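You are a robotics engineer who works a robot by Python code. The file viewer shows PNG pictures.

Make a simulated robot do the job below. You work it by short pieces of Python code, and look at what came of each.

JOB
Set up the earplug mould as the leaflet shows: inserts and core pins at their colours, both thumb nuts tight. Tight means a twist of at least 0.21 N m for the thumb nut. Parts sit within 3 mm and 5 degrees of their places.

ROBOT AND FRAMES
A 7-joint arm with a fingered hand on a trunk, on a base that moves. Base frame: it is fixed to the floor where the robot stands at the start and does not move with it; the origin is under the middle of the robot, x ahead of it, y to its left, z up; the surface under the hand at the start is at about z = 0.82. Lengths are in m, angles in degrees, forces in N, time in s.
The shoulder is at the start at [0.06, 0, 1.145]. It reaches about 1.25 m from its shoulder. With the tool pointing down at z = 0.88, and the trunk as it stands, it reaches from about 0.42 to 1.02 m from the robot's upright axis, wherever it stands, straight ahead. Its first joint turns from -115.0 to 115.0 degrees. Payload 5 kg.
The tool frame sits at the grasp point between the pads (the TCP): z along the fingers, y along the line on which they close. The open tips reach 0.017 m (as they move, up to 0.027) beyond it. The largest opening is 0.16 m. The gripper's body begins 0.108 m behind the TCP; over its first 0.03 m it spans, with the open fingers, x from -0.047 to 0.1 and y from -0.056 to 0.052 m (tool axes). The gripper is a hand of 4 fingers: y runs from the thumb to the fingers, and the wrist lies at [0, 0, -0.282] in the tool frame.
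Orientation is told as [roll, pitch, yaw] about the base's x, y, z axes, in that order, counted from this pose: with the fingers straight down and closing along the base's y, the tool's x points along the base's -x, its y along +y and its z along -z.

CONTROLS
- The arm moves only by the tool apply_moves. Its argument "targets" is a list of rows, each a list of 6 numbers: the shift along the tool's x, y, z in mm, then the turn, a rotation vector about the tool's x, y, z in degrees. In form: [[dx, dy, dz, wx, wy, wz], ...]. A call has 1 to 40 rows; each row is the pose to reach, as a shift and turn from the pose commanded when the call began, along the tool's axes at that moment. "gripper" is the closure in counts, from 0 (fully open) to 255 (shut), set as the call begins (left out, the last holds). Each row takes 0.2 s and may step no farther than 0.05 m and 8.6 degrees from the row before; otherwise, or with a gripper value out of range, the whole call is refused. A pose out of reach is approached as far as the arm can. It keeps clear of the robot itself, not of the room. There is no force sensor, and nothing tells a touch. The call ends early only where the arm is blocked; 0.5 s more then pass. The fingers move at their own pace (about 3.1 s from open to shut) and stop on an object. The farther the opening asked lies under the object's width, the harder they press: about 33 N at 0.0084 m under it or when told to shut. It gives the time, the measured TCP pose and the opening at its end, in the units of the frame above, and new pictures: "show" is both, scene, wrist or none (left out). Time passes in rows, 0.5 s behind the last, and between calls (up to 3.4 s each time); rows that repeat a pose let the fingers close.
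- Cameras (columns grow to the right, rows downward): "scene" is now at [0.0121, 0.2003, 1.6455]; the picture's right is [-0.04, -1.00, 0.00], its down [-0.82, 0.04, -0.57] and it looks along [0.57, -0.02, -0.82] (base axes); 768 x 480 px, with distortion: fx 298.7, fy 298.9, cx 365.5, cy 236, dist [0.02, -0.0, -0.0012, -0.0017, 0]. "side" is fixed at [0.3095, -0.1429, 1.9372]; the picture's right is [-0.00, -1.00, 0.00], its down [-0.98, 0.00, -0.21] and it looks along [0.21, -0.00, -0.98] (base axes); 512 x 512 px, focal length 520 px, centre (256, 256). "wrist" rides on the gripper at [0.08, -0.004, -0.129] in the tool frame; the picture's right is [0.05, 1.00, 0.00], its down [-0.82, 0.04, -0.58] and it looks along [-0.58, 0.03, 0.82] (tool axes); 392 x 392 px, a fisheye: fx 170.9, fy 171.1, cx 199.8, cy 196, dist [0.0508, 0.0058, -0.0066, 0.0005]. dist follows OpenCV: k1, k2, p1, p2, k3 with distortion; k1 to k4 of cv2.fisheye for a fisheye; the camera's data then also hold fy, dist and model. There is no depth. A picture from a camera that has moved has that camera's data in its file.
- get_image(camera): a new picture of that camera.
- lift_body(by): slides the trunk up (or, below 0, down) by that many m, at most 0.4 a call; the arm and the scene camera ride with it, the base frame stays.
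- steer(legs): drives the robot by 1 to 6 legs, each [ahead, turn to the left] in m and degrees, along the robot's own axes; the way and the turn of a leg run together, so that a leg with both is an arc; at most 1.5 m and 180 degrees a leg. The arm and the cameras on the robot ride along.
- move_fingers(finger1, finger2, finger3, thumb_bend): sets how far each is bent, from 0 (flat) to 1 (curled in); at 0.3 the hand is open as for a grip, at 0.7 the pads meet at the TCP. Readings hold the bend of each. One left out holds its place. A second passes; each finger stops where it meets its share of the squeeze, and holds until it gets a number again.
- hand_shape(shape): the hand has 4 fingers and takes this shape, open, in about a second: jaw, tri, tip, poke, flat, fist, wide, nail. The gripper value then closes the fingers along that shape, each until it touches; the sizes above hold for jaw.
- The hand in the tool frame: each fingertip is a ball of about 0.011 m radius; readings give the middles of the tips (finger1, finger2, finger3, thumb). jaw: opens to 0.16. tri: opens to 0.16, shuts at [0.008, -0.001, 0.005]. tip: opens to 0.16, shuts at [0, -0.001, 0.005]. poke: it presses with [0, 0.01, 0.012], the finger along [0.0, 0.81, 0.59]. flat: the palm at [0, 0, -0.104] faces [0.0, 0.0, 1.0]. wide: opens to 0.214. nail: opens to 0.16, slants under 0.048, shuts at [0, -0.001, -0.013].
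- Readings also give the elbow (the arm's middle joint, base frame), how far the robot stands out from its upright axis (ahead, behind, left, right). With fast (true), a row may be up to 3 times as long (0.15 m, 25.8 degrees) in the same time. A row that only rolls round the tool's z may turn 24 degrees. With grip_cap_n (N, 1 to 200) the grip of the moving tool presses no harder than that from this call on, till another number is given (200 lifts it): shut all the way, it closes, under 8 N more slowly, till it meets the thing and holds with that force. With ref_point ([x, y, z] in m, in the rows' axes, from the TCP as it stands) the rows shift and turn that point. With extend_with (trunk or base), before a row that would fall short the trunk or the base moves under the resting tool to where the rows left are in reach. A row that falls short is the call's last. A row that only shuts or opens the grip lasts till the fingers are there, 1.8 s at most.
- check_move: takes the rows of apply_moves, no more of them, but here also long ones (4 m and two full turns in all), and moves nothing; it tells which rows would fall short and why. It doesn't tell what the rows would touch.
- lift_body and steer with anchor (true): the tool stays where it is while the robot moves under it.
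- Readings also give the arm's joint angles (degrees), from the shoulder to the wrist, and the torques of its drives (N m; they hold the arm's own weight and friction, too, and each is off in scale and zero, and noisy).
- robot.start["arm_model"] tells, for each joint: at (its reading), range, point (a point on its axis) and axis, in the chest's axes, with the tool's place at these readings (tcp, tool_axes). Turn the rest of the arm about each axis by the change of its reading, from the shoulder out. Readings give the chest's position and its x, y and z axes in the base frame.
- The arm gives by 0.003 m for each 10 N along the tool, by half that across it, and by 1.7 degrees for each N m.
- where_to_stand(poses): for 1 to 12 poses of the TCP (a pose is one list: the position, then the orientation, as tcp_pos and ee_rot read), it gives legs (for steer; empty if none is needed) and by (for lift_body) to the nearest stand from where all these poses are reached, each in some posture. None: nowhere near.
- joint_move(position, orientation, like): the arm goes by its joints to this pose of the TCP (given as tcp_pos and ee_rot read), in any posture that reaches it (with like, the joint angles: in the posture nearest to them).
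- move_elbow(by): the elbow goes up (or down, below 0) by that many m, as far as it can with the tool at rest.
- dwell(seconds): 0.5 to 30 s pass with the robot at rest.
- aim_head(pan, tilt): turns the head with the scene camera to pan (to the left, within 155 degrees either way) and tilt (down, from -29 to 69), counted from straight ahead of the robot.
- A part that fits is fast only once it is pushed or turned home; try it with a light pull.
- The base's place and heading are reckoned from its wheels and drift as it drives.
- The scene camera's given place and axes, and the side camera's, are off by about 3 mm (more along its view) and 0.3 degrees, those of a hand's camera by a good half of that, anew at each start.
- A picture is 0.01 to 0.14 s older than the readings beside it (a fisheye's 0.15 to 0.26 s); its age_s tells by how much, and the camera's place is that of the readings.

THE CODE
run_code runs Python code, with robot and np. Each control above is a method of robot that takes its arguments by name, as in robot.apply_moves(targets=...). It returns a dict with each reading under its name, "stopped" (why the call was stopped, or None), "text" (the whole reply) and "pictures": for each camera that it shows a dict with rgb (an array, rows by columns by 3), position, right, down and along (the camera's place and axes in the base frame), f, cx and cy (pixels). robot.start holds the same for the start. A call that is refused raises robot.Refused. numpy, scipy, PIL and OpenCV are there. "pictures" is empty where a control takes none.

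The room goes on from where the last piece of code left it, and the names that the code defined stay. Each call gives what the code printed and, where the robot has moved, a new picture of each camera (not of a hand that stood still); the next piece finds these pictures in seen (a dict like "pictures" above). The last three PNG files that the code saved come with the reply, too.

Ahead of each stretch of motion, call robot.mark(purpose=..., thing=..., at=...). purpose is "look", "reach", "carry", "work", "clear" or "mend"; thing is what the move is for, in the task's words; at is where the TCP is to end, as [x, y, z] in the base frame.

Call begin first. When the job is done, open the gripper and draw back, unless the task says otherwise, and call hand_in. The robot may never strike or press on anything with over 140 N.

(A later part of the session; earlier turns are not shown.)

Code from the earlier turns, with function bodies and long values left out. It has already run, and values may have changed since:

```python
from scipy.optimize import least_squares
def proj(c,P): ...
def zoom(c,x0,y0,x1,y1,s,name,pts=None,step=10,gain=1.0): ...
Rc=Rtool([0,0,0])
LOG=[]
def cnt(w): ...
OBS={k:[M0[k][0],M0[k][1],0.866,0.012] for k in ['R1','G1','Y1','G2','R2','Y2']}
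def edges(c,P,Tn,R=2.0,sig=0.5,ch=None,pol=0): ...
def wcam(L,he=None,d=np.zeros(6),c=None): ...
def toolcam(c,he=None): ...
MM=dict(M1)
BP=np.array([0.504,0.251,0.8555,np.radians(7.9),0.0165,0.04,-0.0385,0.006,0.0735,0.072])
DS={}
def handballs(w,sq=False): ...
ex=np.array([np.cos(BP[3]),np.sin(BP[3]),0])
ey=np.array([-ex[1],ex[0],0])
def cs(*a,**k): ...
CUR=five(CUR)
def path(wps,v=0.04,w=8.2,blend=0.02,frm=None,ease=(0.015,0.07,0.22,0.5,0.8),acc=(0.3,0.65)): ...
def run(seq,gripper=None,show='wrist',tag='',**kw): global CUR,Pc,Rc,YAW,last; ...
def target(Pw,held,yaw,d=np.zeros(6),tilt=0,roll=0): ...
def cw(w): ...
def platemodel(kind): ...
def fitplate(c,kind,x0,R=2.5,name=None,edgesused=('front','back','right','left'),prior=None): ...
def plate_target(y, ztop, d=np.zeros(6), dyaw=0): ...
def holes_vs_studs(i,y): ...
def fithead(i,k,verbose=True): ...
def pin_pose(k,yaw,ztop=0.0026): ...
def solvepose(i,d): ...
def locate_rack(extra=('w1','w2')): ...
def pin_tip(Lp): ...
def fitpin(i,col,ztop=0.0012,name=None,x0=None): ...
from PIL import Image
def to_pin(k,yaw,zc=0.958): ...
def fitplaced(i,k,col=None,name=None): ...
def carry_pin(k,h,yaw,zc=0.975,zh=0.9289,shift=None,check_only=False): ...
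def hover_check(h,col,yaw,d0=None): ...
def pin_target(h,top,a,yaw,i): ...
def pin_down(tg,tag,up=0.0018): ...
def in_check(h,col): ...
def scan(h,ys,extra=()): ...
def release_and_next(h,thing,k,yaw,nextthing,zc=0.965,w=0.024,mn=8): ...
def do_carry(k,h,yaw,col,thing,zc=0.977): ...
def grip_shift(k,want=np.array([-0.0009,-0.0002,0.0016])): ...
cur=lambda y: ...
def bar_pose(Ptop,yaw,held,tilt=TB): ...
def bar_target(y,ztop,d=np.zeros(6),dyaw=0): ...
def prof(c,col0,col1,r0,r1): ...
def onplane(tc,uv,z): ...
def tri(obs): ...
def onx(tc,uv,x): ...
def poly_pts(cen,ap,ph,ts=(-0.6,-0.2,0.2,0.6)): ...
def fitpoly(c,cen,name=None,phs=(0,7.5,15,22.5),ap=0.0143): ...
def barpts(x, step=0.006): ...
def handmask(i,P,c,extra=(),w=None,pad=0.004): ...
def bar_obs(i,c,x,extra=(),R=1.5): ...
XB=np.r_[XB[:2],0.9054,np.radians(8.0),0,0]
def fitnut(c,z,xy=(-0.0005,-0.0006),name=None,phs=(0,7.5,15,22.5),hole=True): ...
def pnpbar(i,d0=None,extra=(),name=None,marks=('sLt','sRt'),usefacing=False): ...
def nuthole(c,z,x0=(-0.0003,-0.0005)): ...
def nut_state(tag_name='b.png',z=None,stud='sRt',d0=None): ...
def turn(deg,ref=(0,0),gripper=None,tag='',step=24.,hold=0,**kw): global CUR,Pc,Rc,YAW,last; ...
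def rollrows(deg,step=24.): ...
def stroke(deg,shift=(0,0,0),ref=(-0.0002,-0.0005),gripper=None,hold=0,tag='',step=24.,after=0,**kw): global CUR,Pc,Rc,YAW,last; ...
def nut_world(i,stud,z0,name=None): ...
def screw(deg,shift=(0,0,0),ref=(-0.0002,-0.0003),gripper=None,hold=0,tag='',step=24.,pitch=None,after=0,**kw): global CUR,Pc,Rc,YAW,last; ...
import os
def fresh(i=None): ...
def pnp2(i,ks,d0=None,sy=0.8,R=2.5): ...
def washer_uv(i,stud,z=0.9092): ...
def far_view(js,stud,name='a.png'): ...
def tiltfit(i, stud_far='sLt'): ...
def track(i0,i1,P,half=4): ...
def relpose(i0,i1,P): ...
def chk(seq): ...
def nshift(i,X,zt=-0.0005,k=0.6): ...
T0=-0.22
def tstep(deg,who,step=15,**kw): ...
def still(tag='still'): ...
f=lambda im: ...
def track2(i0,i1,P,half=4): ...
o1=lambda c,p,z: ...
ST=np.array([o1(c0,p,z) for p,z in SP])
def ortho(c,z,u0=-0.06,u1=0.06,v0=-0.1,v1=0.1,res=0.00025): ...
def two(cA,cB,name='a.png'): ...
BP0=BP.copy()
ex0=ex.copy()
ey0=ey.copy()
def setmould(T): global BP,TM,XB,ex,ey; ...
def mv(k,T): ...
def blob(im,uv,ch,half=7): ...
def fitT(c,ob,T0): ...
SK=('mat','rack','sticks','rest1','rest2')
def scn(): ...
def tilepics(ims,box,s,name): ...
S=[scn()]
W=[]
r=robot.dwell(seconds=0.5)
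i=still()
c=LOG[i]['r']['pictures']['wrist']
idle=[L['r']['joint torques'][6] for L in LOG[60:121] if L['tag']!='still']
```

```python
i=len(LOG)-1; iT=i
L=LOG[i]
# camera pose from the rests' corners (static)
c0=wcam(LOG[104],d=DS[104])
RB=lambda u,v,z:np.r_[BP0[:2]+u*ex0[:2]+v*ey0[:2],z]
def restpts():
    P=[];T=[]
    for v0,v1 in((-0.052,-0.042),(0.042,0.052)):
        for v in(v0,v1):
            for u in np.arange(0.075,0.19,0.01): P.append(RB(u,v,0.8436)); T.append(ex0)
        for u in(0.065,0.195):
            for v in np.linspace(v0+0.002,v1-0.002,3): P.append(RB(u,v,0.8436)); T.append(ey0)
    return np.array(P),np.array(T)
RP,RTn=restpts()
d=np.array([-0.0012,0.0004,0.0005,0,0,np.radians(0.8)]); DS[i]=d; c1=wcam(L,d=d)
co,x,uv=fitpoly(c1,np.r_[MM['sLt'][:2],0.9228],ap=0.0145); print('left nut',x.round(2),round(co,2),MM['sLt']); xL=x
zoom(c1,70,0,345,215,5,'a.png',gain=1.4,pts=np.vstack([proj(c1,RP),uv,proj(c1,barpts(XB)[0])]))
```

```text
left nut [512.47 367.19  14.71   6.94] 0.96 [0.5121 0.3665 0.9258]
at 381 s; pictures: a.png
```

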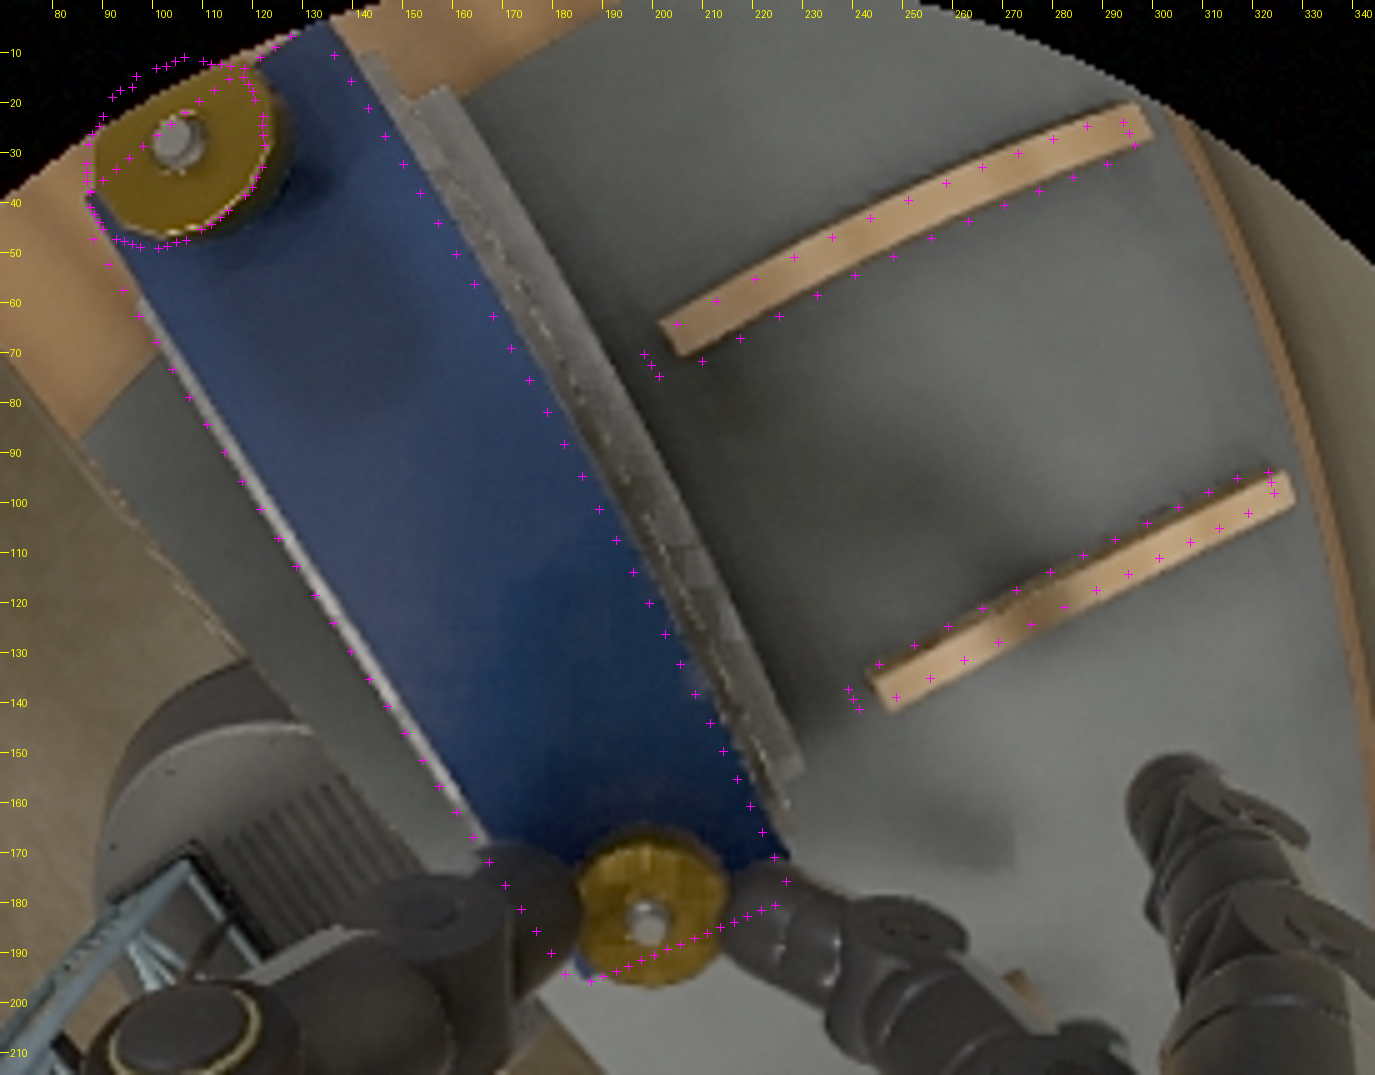

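```python
sL=o1(c1,(104.3,27.6),0.9258); print(sL)
def fitpoly_vis(c,cen,vis,ap=0.0145):
    best=[]
    for ph in np.arange(0,30,5.):
        x=np.array([cen[0]*1e3,cen[1]*1e3,ap*1e3,ph]); cur=lambda y:poly_pts(np.array([y[0]/1e3,y[1]/1e3,cen[2]]),y[2]/1e3,y[3])
        for it in range(4):
            P,Tn=cur(x); uv,n,st=edges(c,P,Tn,R=1.6 if it==0 else 1.0); wt=np.minimum(st/np.median(st),1)*vis(proj(c,P))
            s=least_squares(lambda y:np.r_[wt*((proj(c,cur(y)[0])-uv)*n).sum(1),(y[2]-ap*1e3)*1.],x,loss='soft_l1',f_scale=.15); x=s.x
        best.append((round(s.cost,3),x.round(2),uv[wt>0]))
    best.sort(key=lambda b:b[0]); return best
b=fitpoly_vis(c1,np.r_[sL[:2],0.9228],lambda uv:np.hypot(uv[:,0]-199.8,uv[:,1]-196)<196)
for k in b: print(k[0],k[1])
zoom(c1,80,5,135,55,18,'a.png',gain=1.6,pts=b[0][2],step=5)
```

```text
[0.5147 0.3669 0.9258]
0.142 [514.29 367.45  14.5    6.01]
0.143 [514.29 367.45  14.49   5.98]
0.144 [514.29 367.45  14.49   5.97]
0.154 [514.28 367.47  14.51  35.8 ]
0.155 [514.28 367.47  14.51   5.79]
0.686 [514.3  367.49  14.58  21.91]
at 381 s; pictures: a.png
```

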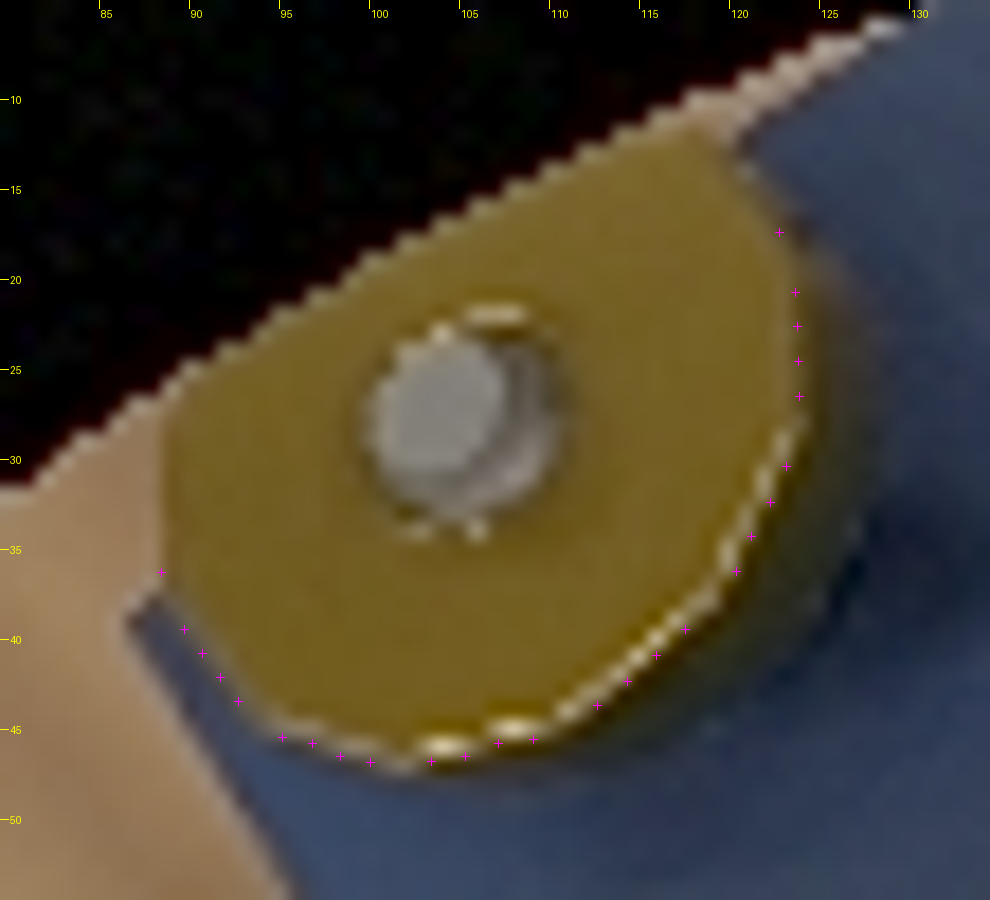

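```python
OBS['nA'][:2]=[0.5143,0.3674]; OBS['sLt'][:2]=[0.5143,0.3674]
P0=CUR.copy(); up=np.r_[P0[:2],0.950,P0[3],0,0]
pL=target([0.5143,0.3674,0.9250],[-0.0002,-0.0003,0],-114,d=np.array([-0.0012,0.0003,0,0,0,0]))
seqB=path([np.r_[pL[:2],0.955,-114,0,0],pL],frm=up,blend=[0.010],v=0.035,acc=(0.6,))
print([cs(p,0.042,skip=SK) for p in seqB])
robot.mark(purpose='clear',thing='right thumb nut',at=[float(v) for v in up[:3]])
r=run([P0]*3+path([up],v=0.02,ease=(0.7,),acc=(0.4,)),gripper=cnt(0.042),tag='off nB')
print(r['joint torques'])
c=r['pictures']['wrist']; cen,ph=fitnut(c,0.950-0.9227,name='b.png')
if np.hypot(cen[0],cen[1])<0.003:
    robot.mark(purpose='reach',thing='left thumb nut',at=[float(v) for v in pL[:3]])
    r=run(seqB,tag='at nA'); i=len(LOG)-1
    print(r['fingertips'],r['joint torques'],r["joints allow a turn about the tool's z of"])
    cen,ph=fitnut(r['pictures']['wrist'],0.9252-0.9228,name='a.png')
```

```text
['16nB', '30bar', '31bar', '19nA', '17nA', '7nA', '5nA', '3bar', '3bar']
138 off nB rows 6 t 384.6 cmd [   0.5215    0.2192    0.95   -118.4268    0.        0.    ] err mm [0.4 0.9 0. ] [-0.1  0.   0. ] w 0.0434 [0.01, 0.59, 0.03, 0.59] 
[0.9, -26.8, 0.83, -11.76, 0.03, 0.13, -0.18]
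nut in tool [ 0.33 -0.17 27.3 ] ap 14.39 phase 7.1 cost 0.13
139 at nA rows 9 t 386.7 cmd [   0.5159    0.3672    0.925  -114.        0.        0.    ] err mm [ 1.1  0.  -1. ] [ 0.1  0.2 -0.2] w 0.0424 [0.01, 0.6, 0.03, 0.59] 
[[0.0293, 0.1253, -0.0149], [-0.0013, 0.0314, 0.0061], [-0.0303, 0.1223, -0.0117], [0.0001, -0.0342, 0.004]] [0.12, -31.78, 0.38, -12.59, 0.1, 0.02, -0.23] [160.0, -290.0]
nut in tool [-0.35  0.2   2.4 ] ap 13.98 phase 29.9 cost 0.18
at 387 s; pictures: scene, wrist, side, b.png, a.png
```

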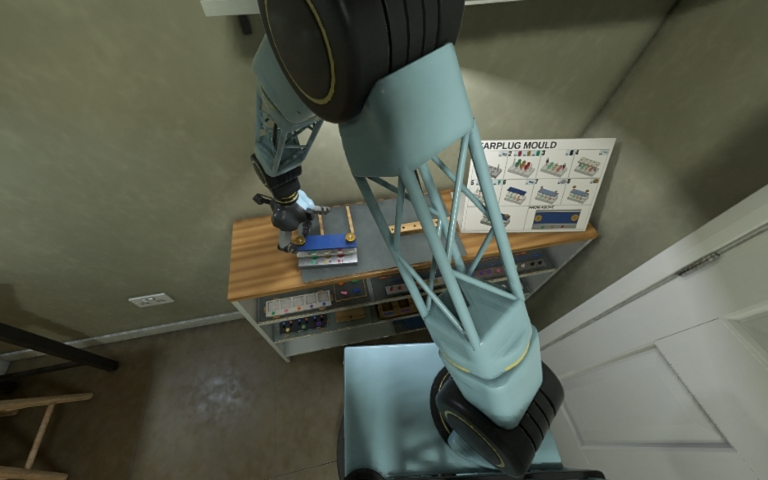

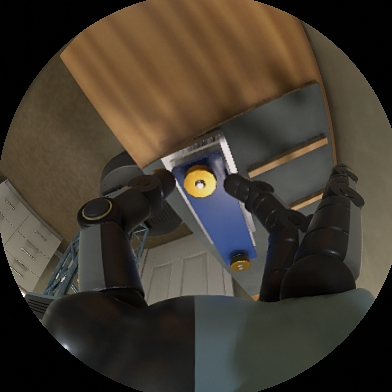

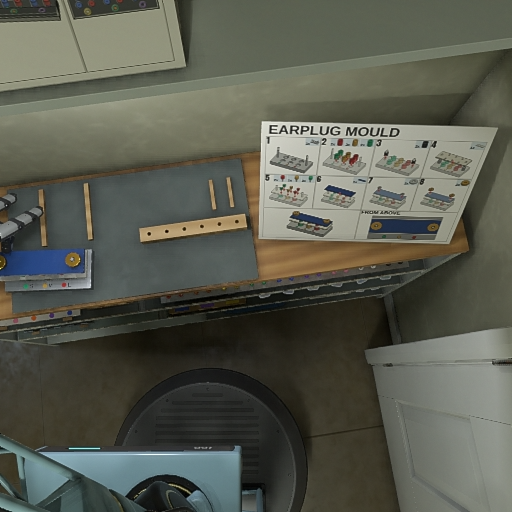

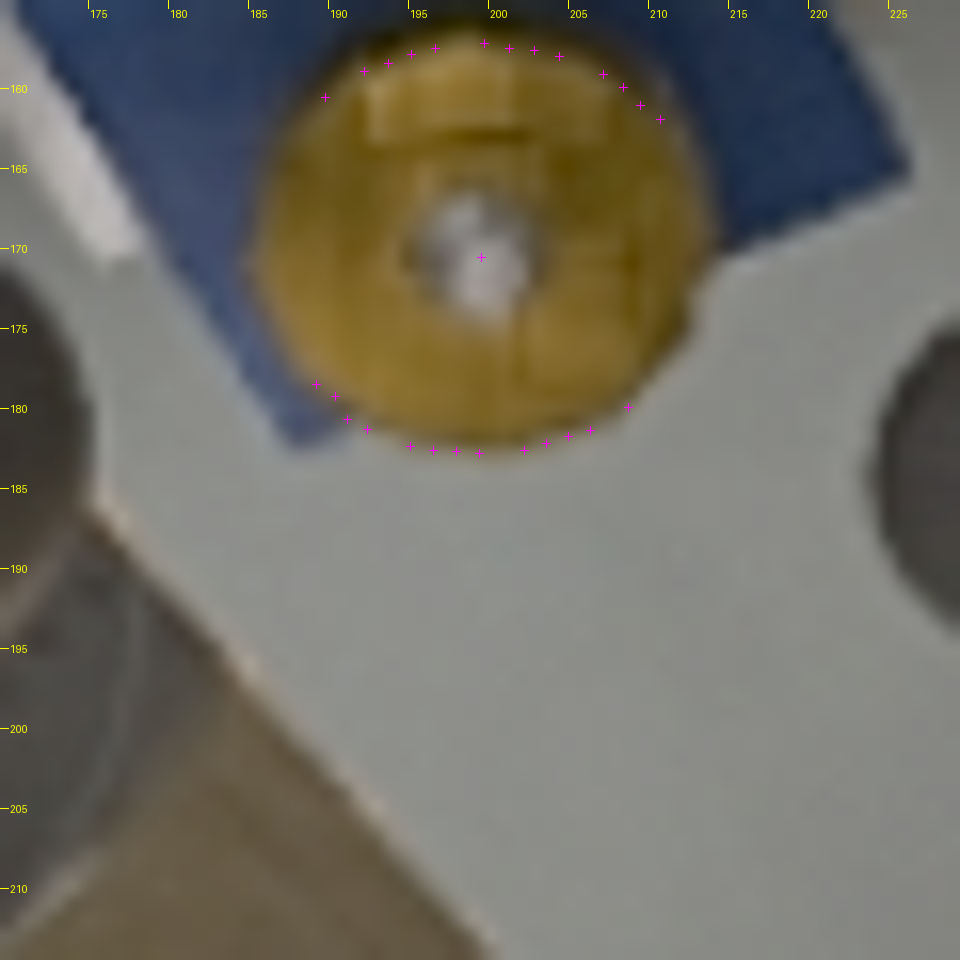

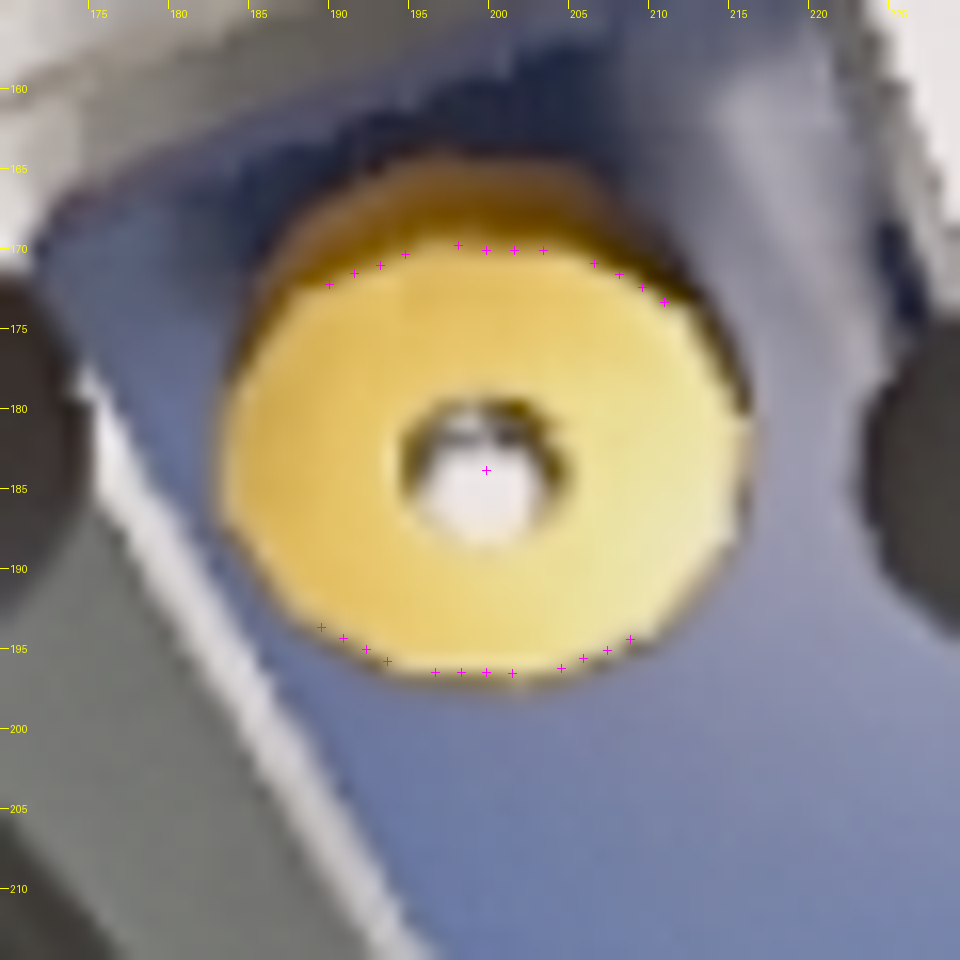

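```python
robot.mark(purpose='work',thing='left thumb nut',at=[float(v) for v in CUR[:3]])
sh=Rc@np.array([0,0.0004,-0.0006]); S=[scn()]
r=tstep(30,'L',step=20,shift=sh,gripper=cnt(0.012),hold=5,grip_cap_n=20); fitnut(r['pictures']['wrist'],0.002)
for k in range(3):
    tw=r['joint torques'][6]-T0
    if r['stopped'] or tw>0.33: break
    r=tstep(30 if tw<0.22 else 20,'L',step=20); fitnut(r['pictures']['wrist'],0.002)
print(r["joints allow a turn about the tool's z of"])
fitnut(r['pictures']['wrist'],0.002,name='a.png')
```

```text
140 tighten L rows 8 t 389.3 cmd [   0.5162    0.3668    0.9255 -144.        0.        0.    ] err mm [ 1.   0.1 -1.4] [0.2 0.  0.3] w 0.0255 [0.26, 0.65, 0.27, 0.63] tq [1.28, -32.54, -2.32, -11.63, -0.1, 0.21, 0.02] 
   total 1470 twist 0.24 yaw lag 0.3 [[0.0297, 0.0948, 0.0043], [0.0001, 0.0211, 0.0054], [-0.0305, 0.0949, 0.0051], [0.0001, -0.0247, 0.0031]]
nut in tool [-0.68 -0.03  2.  ] ap 14.16 phase 26.8 cost 0.44
141 tighten L rows 2 t 390.3 cmd [   0.5161    0.3667    0.9254 -164.        0.        0.    ] err mm [ 0.9 -0.  -1.2] [-0.2  0.1  0.6] w 0.0256 [0.27, 0.65, 0.27, 0.63] tq [1.81, -32.36, -3.44, -12.09, -0.1, 0.18, 0.11] 
   total 1490 twist 0.33 yaw lag 0.6 [[0.03, 0.0952, 0.005], [0.0001, 0.0211, 0.0054], [-0.0305, 0.0949, 0.0051], [-0.0001, -0.0248, 0.0042]]
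nut in tool [-0.49 -0.21  2.  ] ap 14.06 phase 22.3 cost 0.21
142 tighten L rows 2 t 391.0 cmd [   0.516     0.3666    0.9254 -184.        0.        0.    ] err mm [ 4.4  0.8 -0.1] [ 0.1 -0.1  0.1] w 0.0247 [0.27, 0.66, 0.27, 0.64] tq [-1.73, -32.83, -2.04, -10.45, 0.44, 1.44, -0.08] 
   total 1510 twist 0.14 yaw lag 0.1 [[0.03, 0.0952, 0.005], [-0.0003, 0.0197, 0.0036], [-0.0305, 0.0949, 0.0051], [-0.0005, -0.0233, 0.0033]]
nut in tool [-0.58 -1.14  2.  ] ap 13.56 phase 1.7 cost 0.61
143 tighten L rows 3 t 392.1 cmd [   0.5159    0.3666    0.9253 -214.        0.        0.    ] err mm [ 3.8 -1.9  2.6] [ 0.1 -0.1 -0.1] w 0.0129 [0.21, 0.72, 0.2, 0.67] tq [-3.19, -28.22, -0.27, -9.65, 0.66, 1.09, -0.13] 
   total 1540 twist 0.09 yaw lag -0.1 [[0.0299, 0.1018, 0.0006], [0.0002, 0.007, 0.0015], [-0.0304, 0.1025, 0.0004], [0.0003, -0.0126, 0.0016]]
nut in tool [-1.08 -3.66  2.  ] ap 14.12 phase 25.6 cost 0.65
[60.0, -360.0]
nut in tool [-1.08 -3.66  2.  ] ap 14.12 phase 25.6 cost 0.65
at 392 s; pictures: scene, wrist, side, a.png
```

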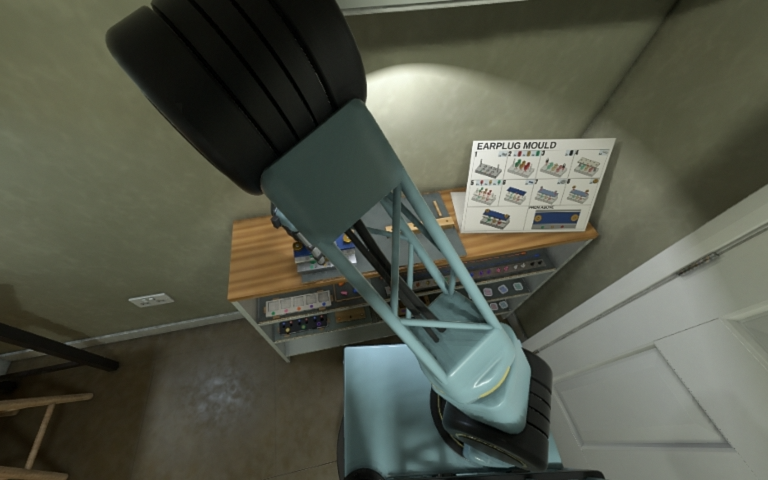

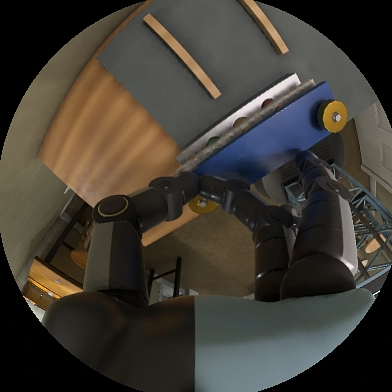

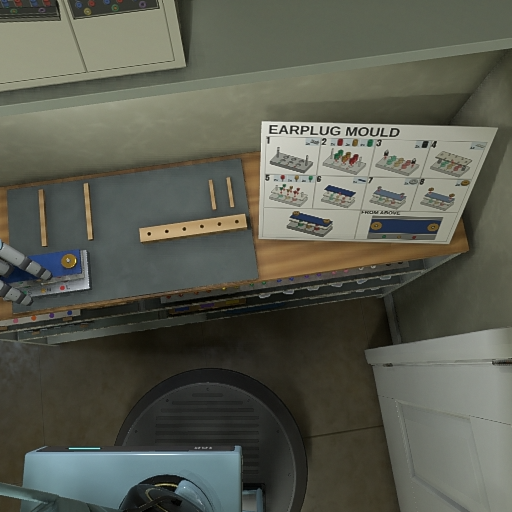

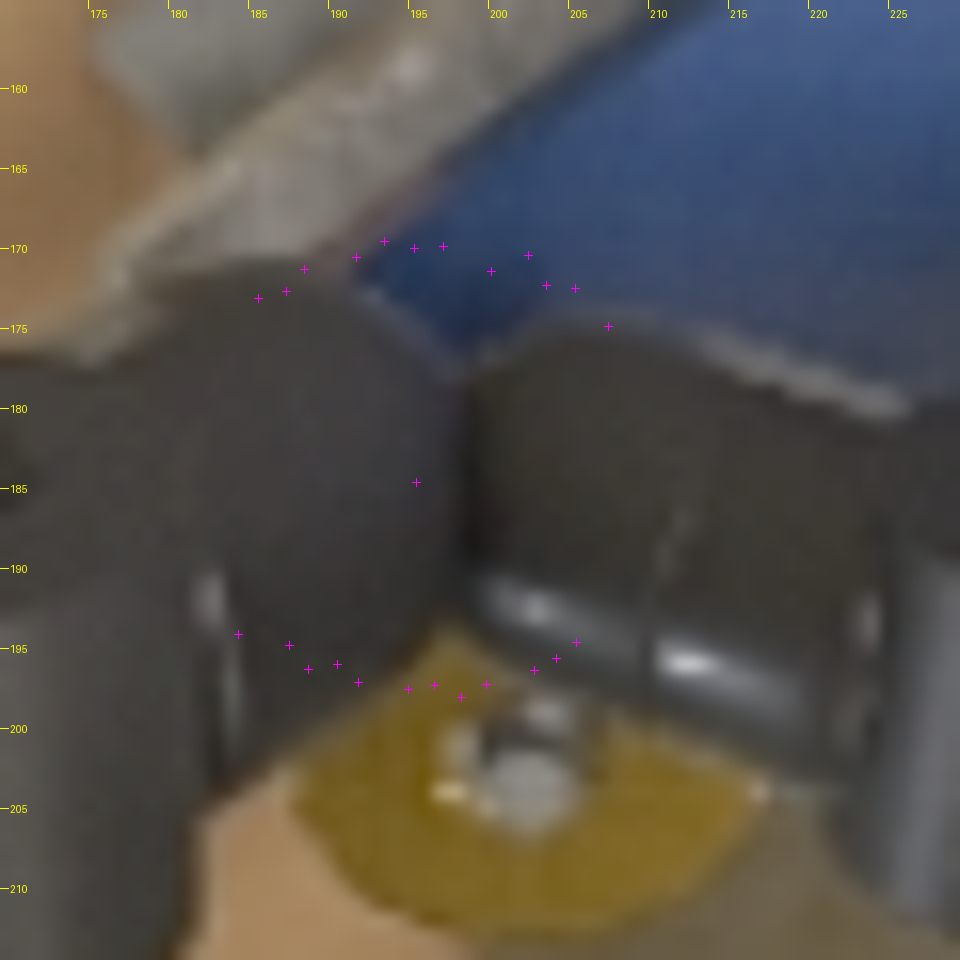

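```python
P0=CUR.copy(); rel=P0.copy(); rel[:3]+=Rc[:,0]*0.004+np.array([0,0,0.004]); up=rel.copy(); up[2]=0.952
robot.mark(purpose='clear',thing='left thumb nut',at=[float(v) for v in up[:3]])
r=run([rel]+path([up],frm=rel,v=0.015,ease=(0.7,),acc=(0.4,)),gripper=cnt(0.06),tag='off nA'); i=len(LOG)-1
print(r['joint torques'],r['fingertips'])
c1=wcam(LOG[i],d=np.array([-0.001,0,0,0,0,0])); zoom(c1,100,0,392,260,4.5,'a.png',gain=1.3,step=20)
tilepics([LOG[j]['r']['pictures']['wrist']['rgb'] for j in (140,141,142)],(165,150,235,220),8,'b.png')
```

```text
144 off nA rows 4 t 393.5 cmd [   0.5192    0.3643    0.952  -214.        0.        0.    ] err mm [ 1.7 -0.5 -1.1] [ 0.1 -0.1 -0. ] w 0.0592 [0.02, 0.55, 0.02, 0.55] 
[0.04, -29.5, -4.3, -11.88, 0.01, 0.28, -0.23] [[0.0295, 0.1244, -0.0153], [0.0003, 0.0397, 0.0064], [-0.0301, 0.1237, -0.0131], [-0.0005, -0.0423, 0.004]]
at 393 s; pictures: scene, wrist, side, a.png, b.png
```

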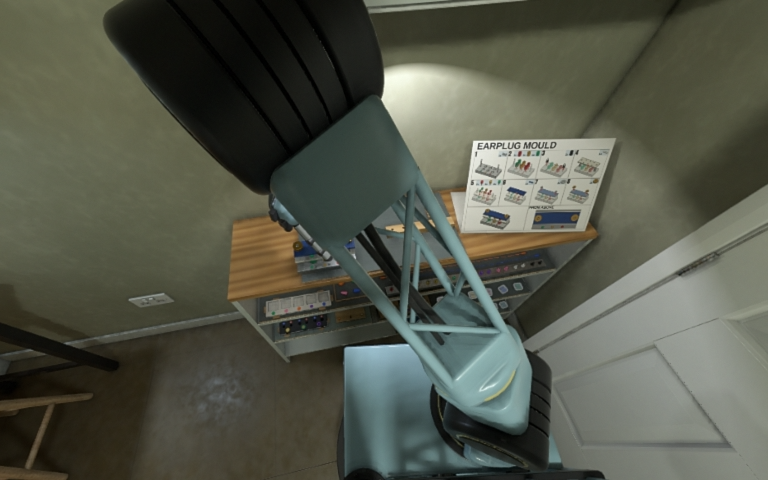

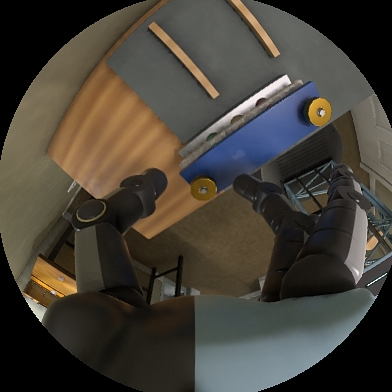

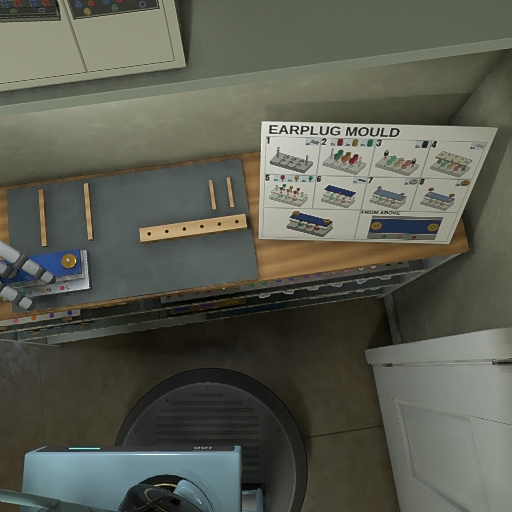

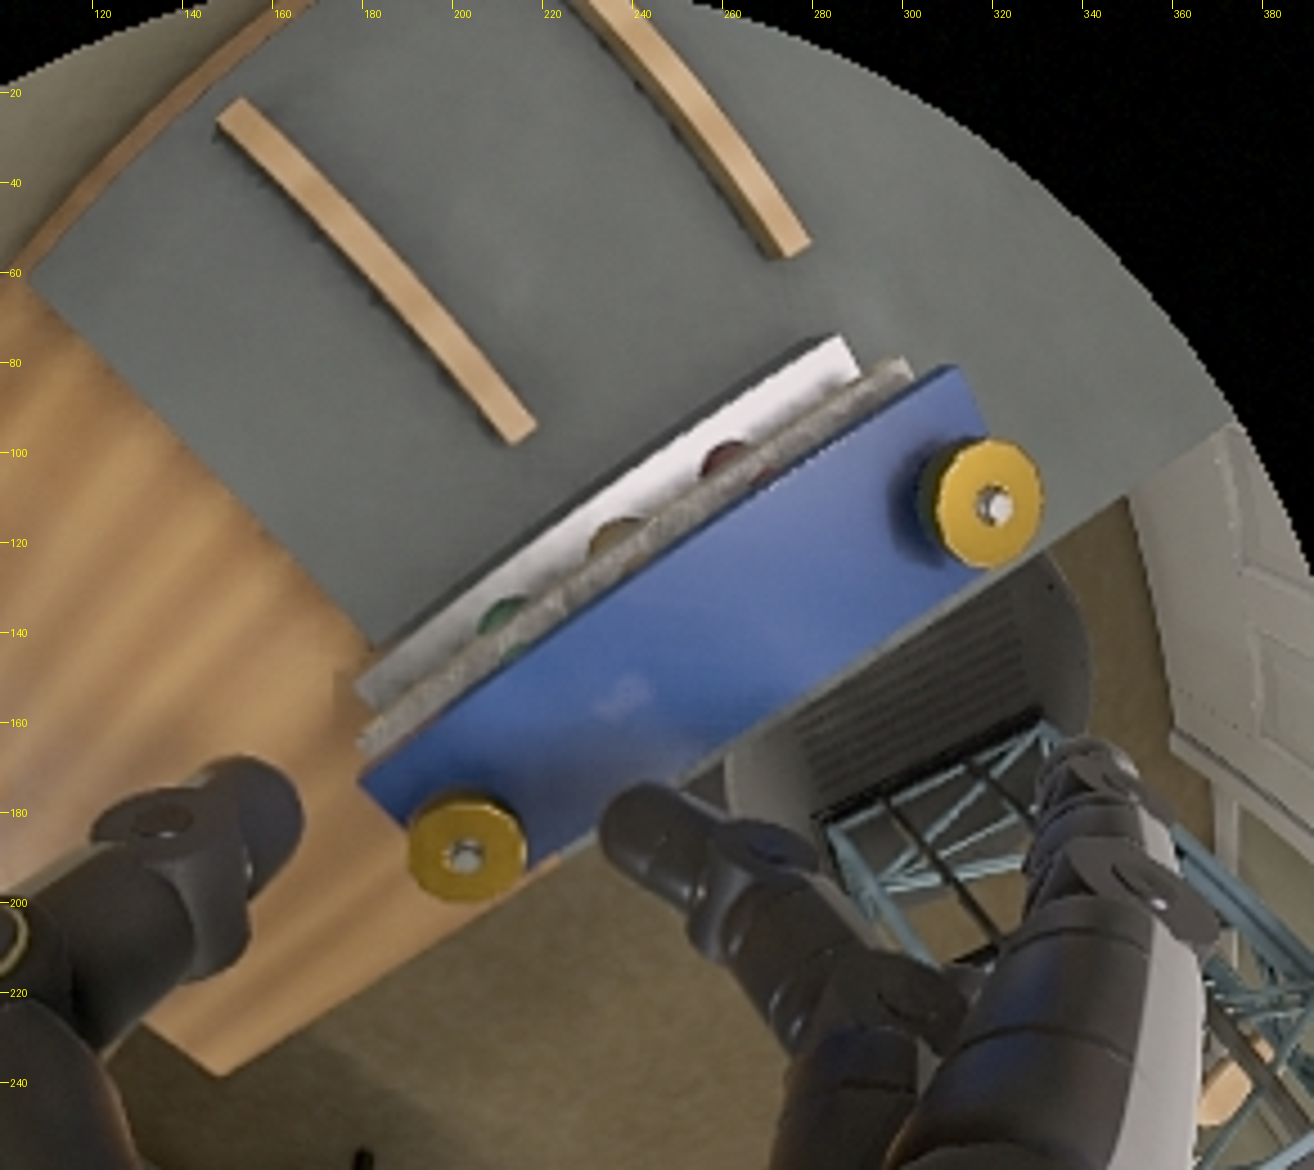

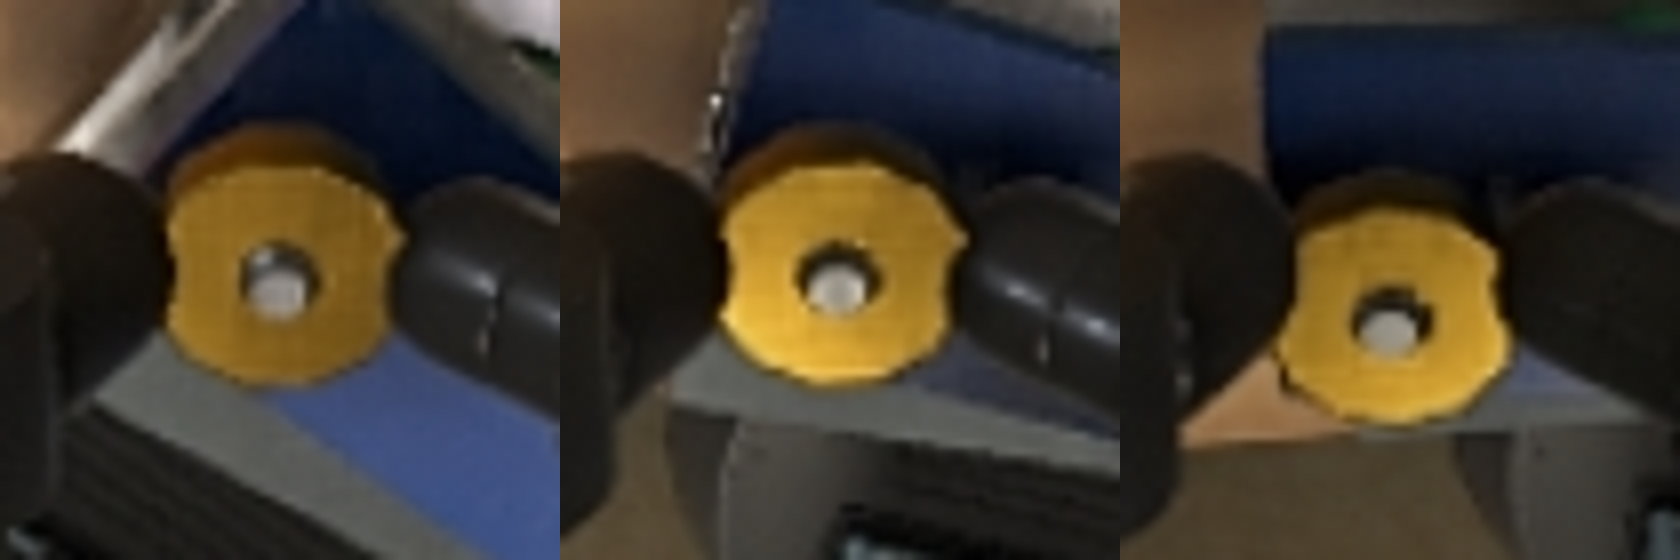

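```python
def covered(c,L,uv,extra=()):
    r=L['r']; w=r['grip_width']; B=handballs(w,sq=r['bend'][0]>0.1); tc=toolcam(c)
    q=proj(tc,B[:,:3]); rad=(B[:,3]+0.003)/np.linalg.norm(B[:,:3]-tc['position'],axis=1)*tc['f']*1.15
    m=(np.linalg.norm(uv[:,None]-q[None],axis=2)<rad[None]).any(1)
    for X,rr in extra:
        q=proj(c,[X])[0]; m|=np.linalg.norm(uv-q,axis=1)<rr/np.linalg.norm(X-c['position'])*c['f']*1.15
    return m|(uv[:,1]>290)|(np.hypot(uv[:,0]-199.8,uv[:,1]-196)>198)|(uv.min(1)<3)
def fitbar2(i,x0,d=None,name=None):
    L=LOG[i]; c=wcam(L,d=DS[i] if d is None else d); x=np.array(x0,float)
    bp=lambda y:barpts(np.array([y[0],y[1],0.9052,y[2],0,0]),0.004)
    for it in range(5):
        P,Tn,N=bp(x); e2=np.array([-np.sin(x[2]),np.cos(x[2]),0]); cc=np.r_[x[:2],0]
        ok=~covered(c,L,proj(c,P),[(cc+s*0.074*e2+[0,0,z],0.0165) for s in(-1,1) for z in(0.9228,0.914)])
        uv,n,st=edges(c,P[ok],Tn[ok],R=[5,3,2,1.3,1.3][it],ch=(-1,0,1)); wt=np.minimum(st/np.median(st),1)
        away=((P[ok]-c['position'])*N[ok]).sum(1)>0; wt=wt*np.where(away,1,0.3)
        s=least_squares(lambda y:wt*((proj(c,bp(y)[0][ok])-uv)*n).sum(1),x,loss='cauchy',f_scale=0.3,x_scale=[1e-3,1e-3,1e-2]); x=s.x
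    return c,x,uv,np.median(abs(s.fun))
def nutphase(i,c,xy,z=0.9226):
    b=fitpoly_vis(c,np.r_[xy,z],lambda uv:~covered0(c,LOG[i],uv),ap=0.0144); return b[0]
def covered0(c,L,uv):
    ft=np.array(L['r']['fingertips'])[[1,3]]; tc=toolcam(c); q=proj(tc,ft)
    return (np.linalg.norm(uv[:,None]-q[None],axis=2)<15.5).any(1)|(np.hypot(uv[:,0]-199.8,uv[:,1]-196)>197)
D0=np.array([-0.0012,0.0002,0,0,0,0.])
tiles=[]
for j,px in((138,None),(139,None),(140,None),(141,None),(142,(198.7,190)),(144,(203,189))):
    DS[j]=D0+np.array([0,0,LOG[j]['r']['tcp_pos'][2]-LOG[j]['P'][2],0,0,0])*0.7; c=wcam(LOG[j],d=DS[j])
    if j==144:
        a=o1(c,(203,190),0.9258); b=o1(c,(321.7,112.3),0.9258); x0=[*((a+b)/2)[:2],np.arctan2(-(a-b)[0],(a-b)[1])]
    elif j==142: a=o1(c,px,0.9258); x0=[a[0]+0.0025,a[1]-0.074,0.04]
    else: x0=[0.517,0.293,0.035]
    c,x,uv,e=fitbar2(j,x0); e2=np.array([-np.sin(x[2]),np.cos(x[2])]); out=f'{j} bar {x[:2].round(4)} {np.degrees(x[2]):.2f} res {e:.2f} n {len(uv)}'; pts=[uv]
    for nm,sg in(('L',1),('R',-1)):
        xy=x[:2]+sg*0.074*e2; q=proj(c,[np.r_[xy,0.9226]])[0]
        if q[1]<255 and np.hypot(q[0]-199.8,q[1]-196)<195:
            co,y,u=nutphase(j,c,xy); out+=f' | {nm} {y[:2]} flats-bar {(y[3]-np.degrees(x[2]))%30:.1f} cost {co}'; pts.append(u)
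    print(out); zoom(c,90,0,350,260,2.5,'t.png',pts=np.vstack(pts),gain=1.3,step=50); tiles.append(np.array(Image.open('t.png').convert('RGB')))
os.remove('t.png'); Image.fromarray(np.vstack([np.hstack(tiles[:3]),np.hstack(tiles[3:])])).save('a.png')
```

```text
138 bar [0.5187 0.2922] 2.20 res 0.13 n 93 | L [514.68 367.26] flats-bar 25.4 cost 0.885 | R [520.4  219.83] flats-bar 21.1 cost 0.432
139 bar [0.5188 0.2949] 2.12 res 0.08 n 74 | L [514.65 367.5 ] flats-bar 4.5 cost 0.472
140 bar [0.5128 0.2929] -2.16 res 0.03 n 34 | L [514.46 366.77] flats-bar 11.6 cost 0.407 | R [510.81 221.5 ] flats-bar 6.3 cost 1.076
141 bar [0.5186 0.2926] 1.10 res 0.08 n 38 | L [517.29 366.29] flats-bar 20.6 cost 0.707 | R [520.61 219.56] flats-bar 1.6 cost 1.494
142 bar [0.5101 0.2936] -1.71 res 0.13 n 48 | L [512.14 368.06] flats-bar 23.6 cost 0.377 | R [507.43 220.14] flats-bar 24.1 cost 0.959
144 bar [0.5077 0.2997] 8.02 res 0.09 n 81 | L [495.75 373.39] flats-bar 18.9 cost 0.39 | R [516.93 227.11] flats-bar 23.0 cost 0.216
at 393 s; pictures: a.png
```

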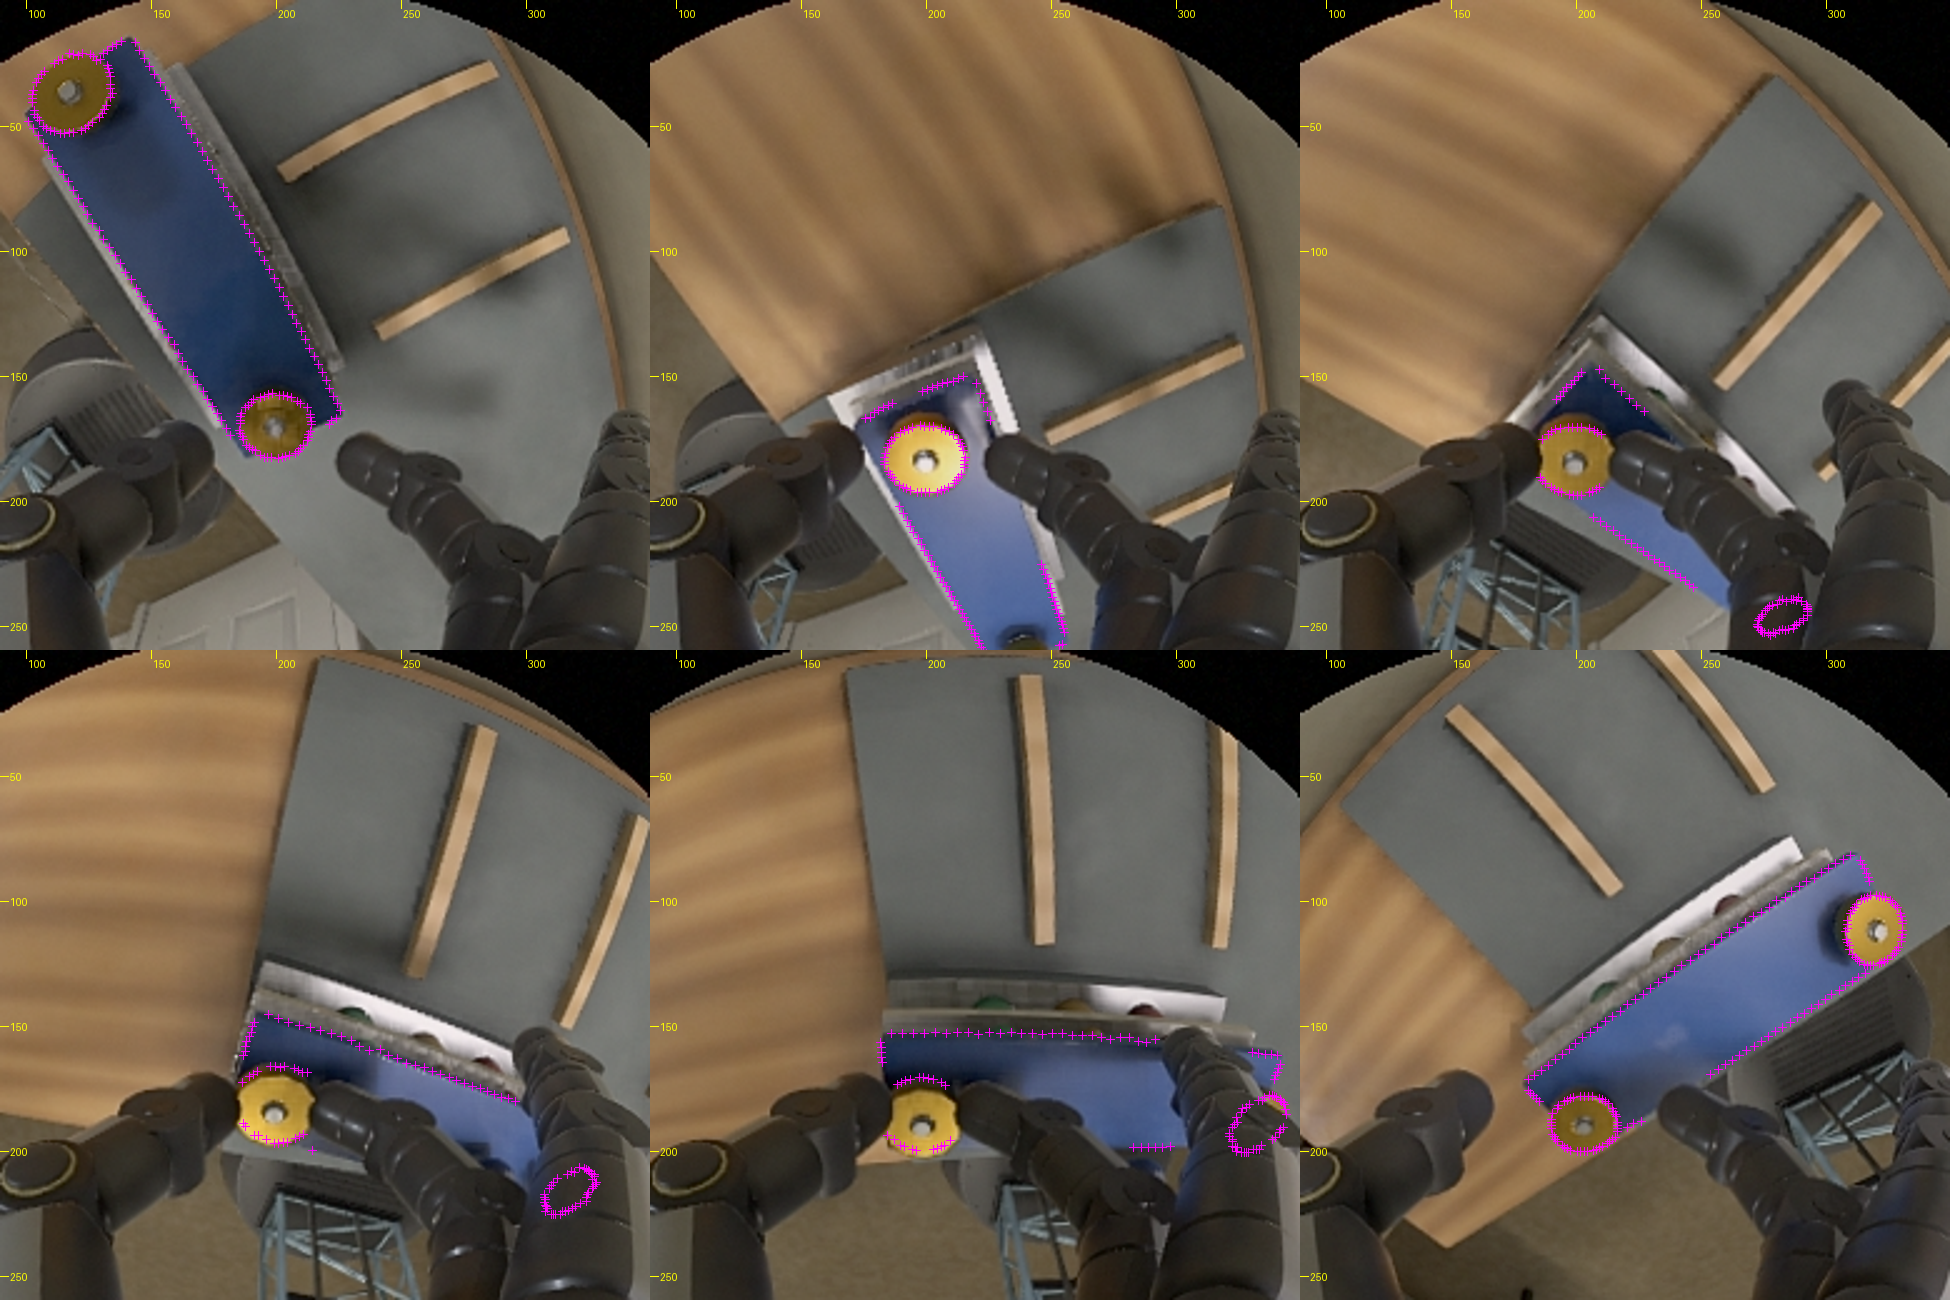

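```python
ST2=ST[[0,1,2,3,4,5,6]]
relpose(120,144,ST2); c1=wcam(LOG[144],d=DS[144])
c,x,uv,e=fitbar2(144,[0.5077,0.2997,0.14]); print(x,np.degrees(x[2]))
e2=np.array([-np.sin(x[2]),np.cos(x[2])]); N={}
for nm,sg in(('sLt',1),('sRt',-1)):
    co,y,u=nutphase(144,c1,x[:2]+sg*0.074*e2); N[nm]=y[:2]/1e3; print(nm,y,co)
s=least_squares(lambda T:np.concatenate([mv(k,T)[:2]-N[k] for k in N])*1e3,[0,0.047,0]); print(s.x,np.degrees(s.x[2]),s.fun); setmould(s.x)
# base outline and rests
def rect(u0,u1,v0,v1,z,n=12,old=False):
    C,e_x,e_y=(BP0,ex0,ey0) if old else (BP,ex,ey); t=np.linspace(0,1,n)
    uv=np.vstack([np.c_[u0+(u1-u0)*t,np.full(n,v0)],np.c_[u0+(u1-u0)*t,np.full(n,v1)],np.c_[np.full(n,u0),v0+(v1-v0)*t],np.c_[np.full(n,u1),v0+(v1-v0)*t]])
    return np.c_[C[:2]+uv[:,:1]*e_x[:2]+uv[:,1:]*e_y[:2],np.full(len(uv),z)]
zoom(c1,130,0,345,215,6,'a.png',gain=1.3,step=20,pts=np.vstack([proj(c1,rect(-0.048,0.0355,-0.09,0.09,0.8534)),proj(c1,rect(0.0355,0.0355,-0.09,0.09,0.8314)),proj(c1,rect(-0.029,0.029,-0.09,0.09,0.8836))]))
b0=lambda P:np.array([(P[:2]-BP0[:2])@ex0[:2],(P[:2]-BP0[:2])@ey0[:2]])
for p in((213,98.2),(218.7,93.7),(274,56.8),(279.7,53),(147.3,26),(152.5,21.2)): print(p,b0(o1(c1,p,0.8436)).round(4))
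print('mat left edge',b0(o1(c1,(140,97),0.8314)),'front',b0(o1(c1,(345,112.5),0.8314)))
```

```text
144 rel pose [-1.48  0.1  -0.41 -0.04  0.25  0.09] res px [ 0.03  0.05  0.07  0.05 -0.12 -0.01  0.5   0.39  0.81  0.03 -0.21 -0.12 -1.57 -2.41]
[0.507  0.2994 0.1407] 8.064270030515008
sLt [495.08 373.37  14.59  27.02] 0.392
sRt [516.54 226.71  14.2    1.16] 0.226
[ 0.0027  0.0483 -0.0019] -0.10738212401255286 [ 0.0149 -0.1018 -0.0149  0.1018]
(213, 98.2) [0.071  0.0543]
(218.7, 93.7) [0.0712 0.0448]
(274, 56.8) [ 0.0703 -0.045 ]
(279.7, 53) [ 0.0707 -0.0551]
(147.3, 26) [0.1991 0.0542]
(152.5, 21.2) [0.1993 0.0455]
mat left edge [0.1384 0.1284] front [-0.066  -0.1254]
at 393 s; pictures: a.png
```

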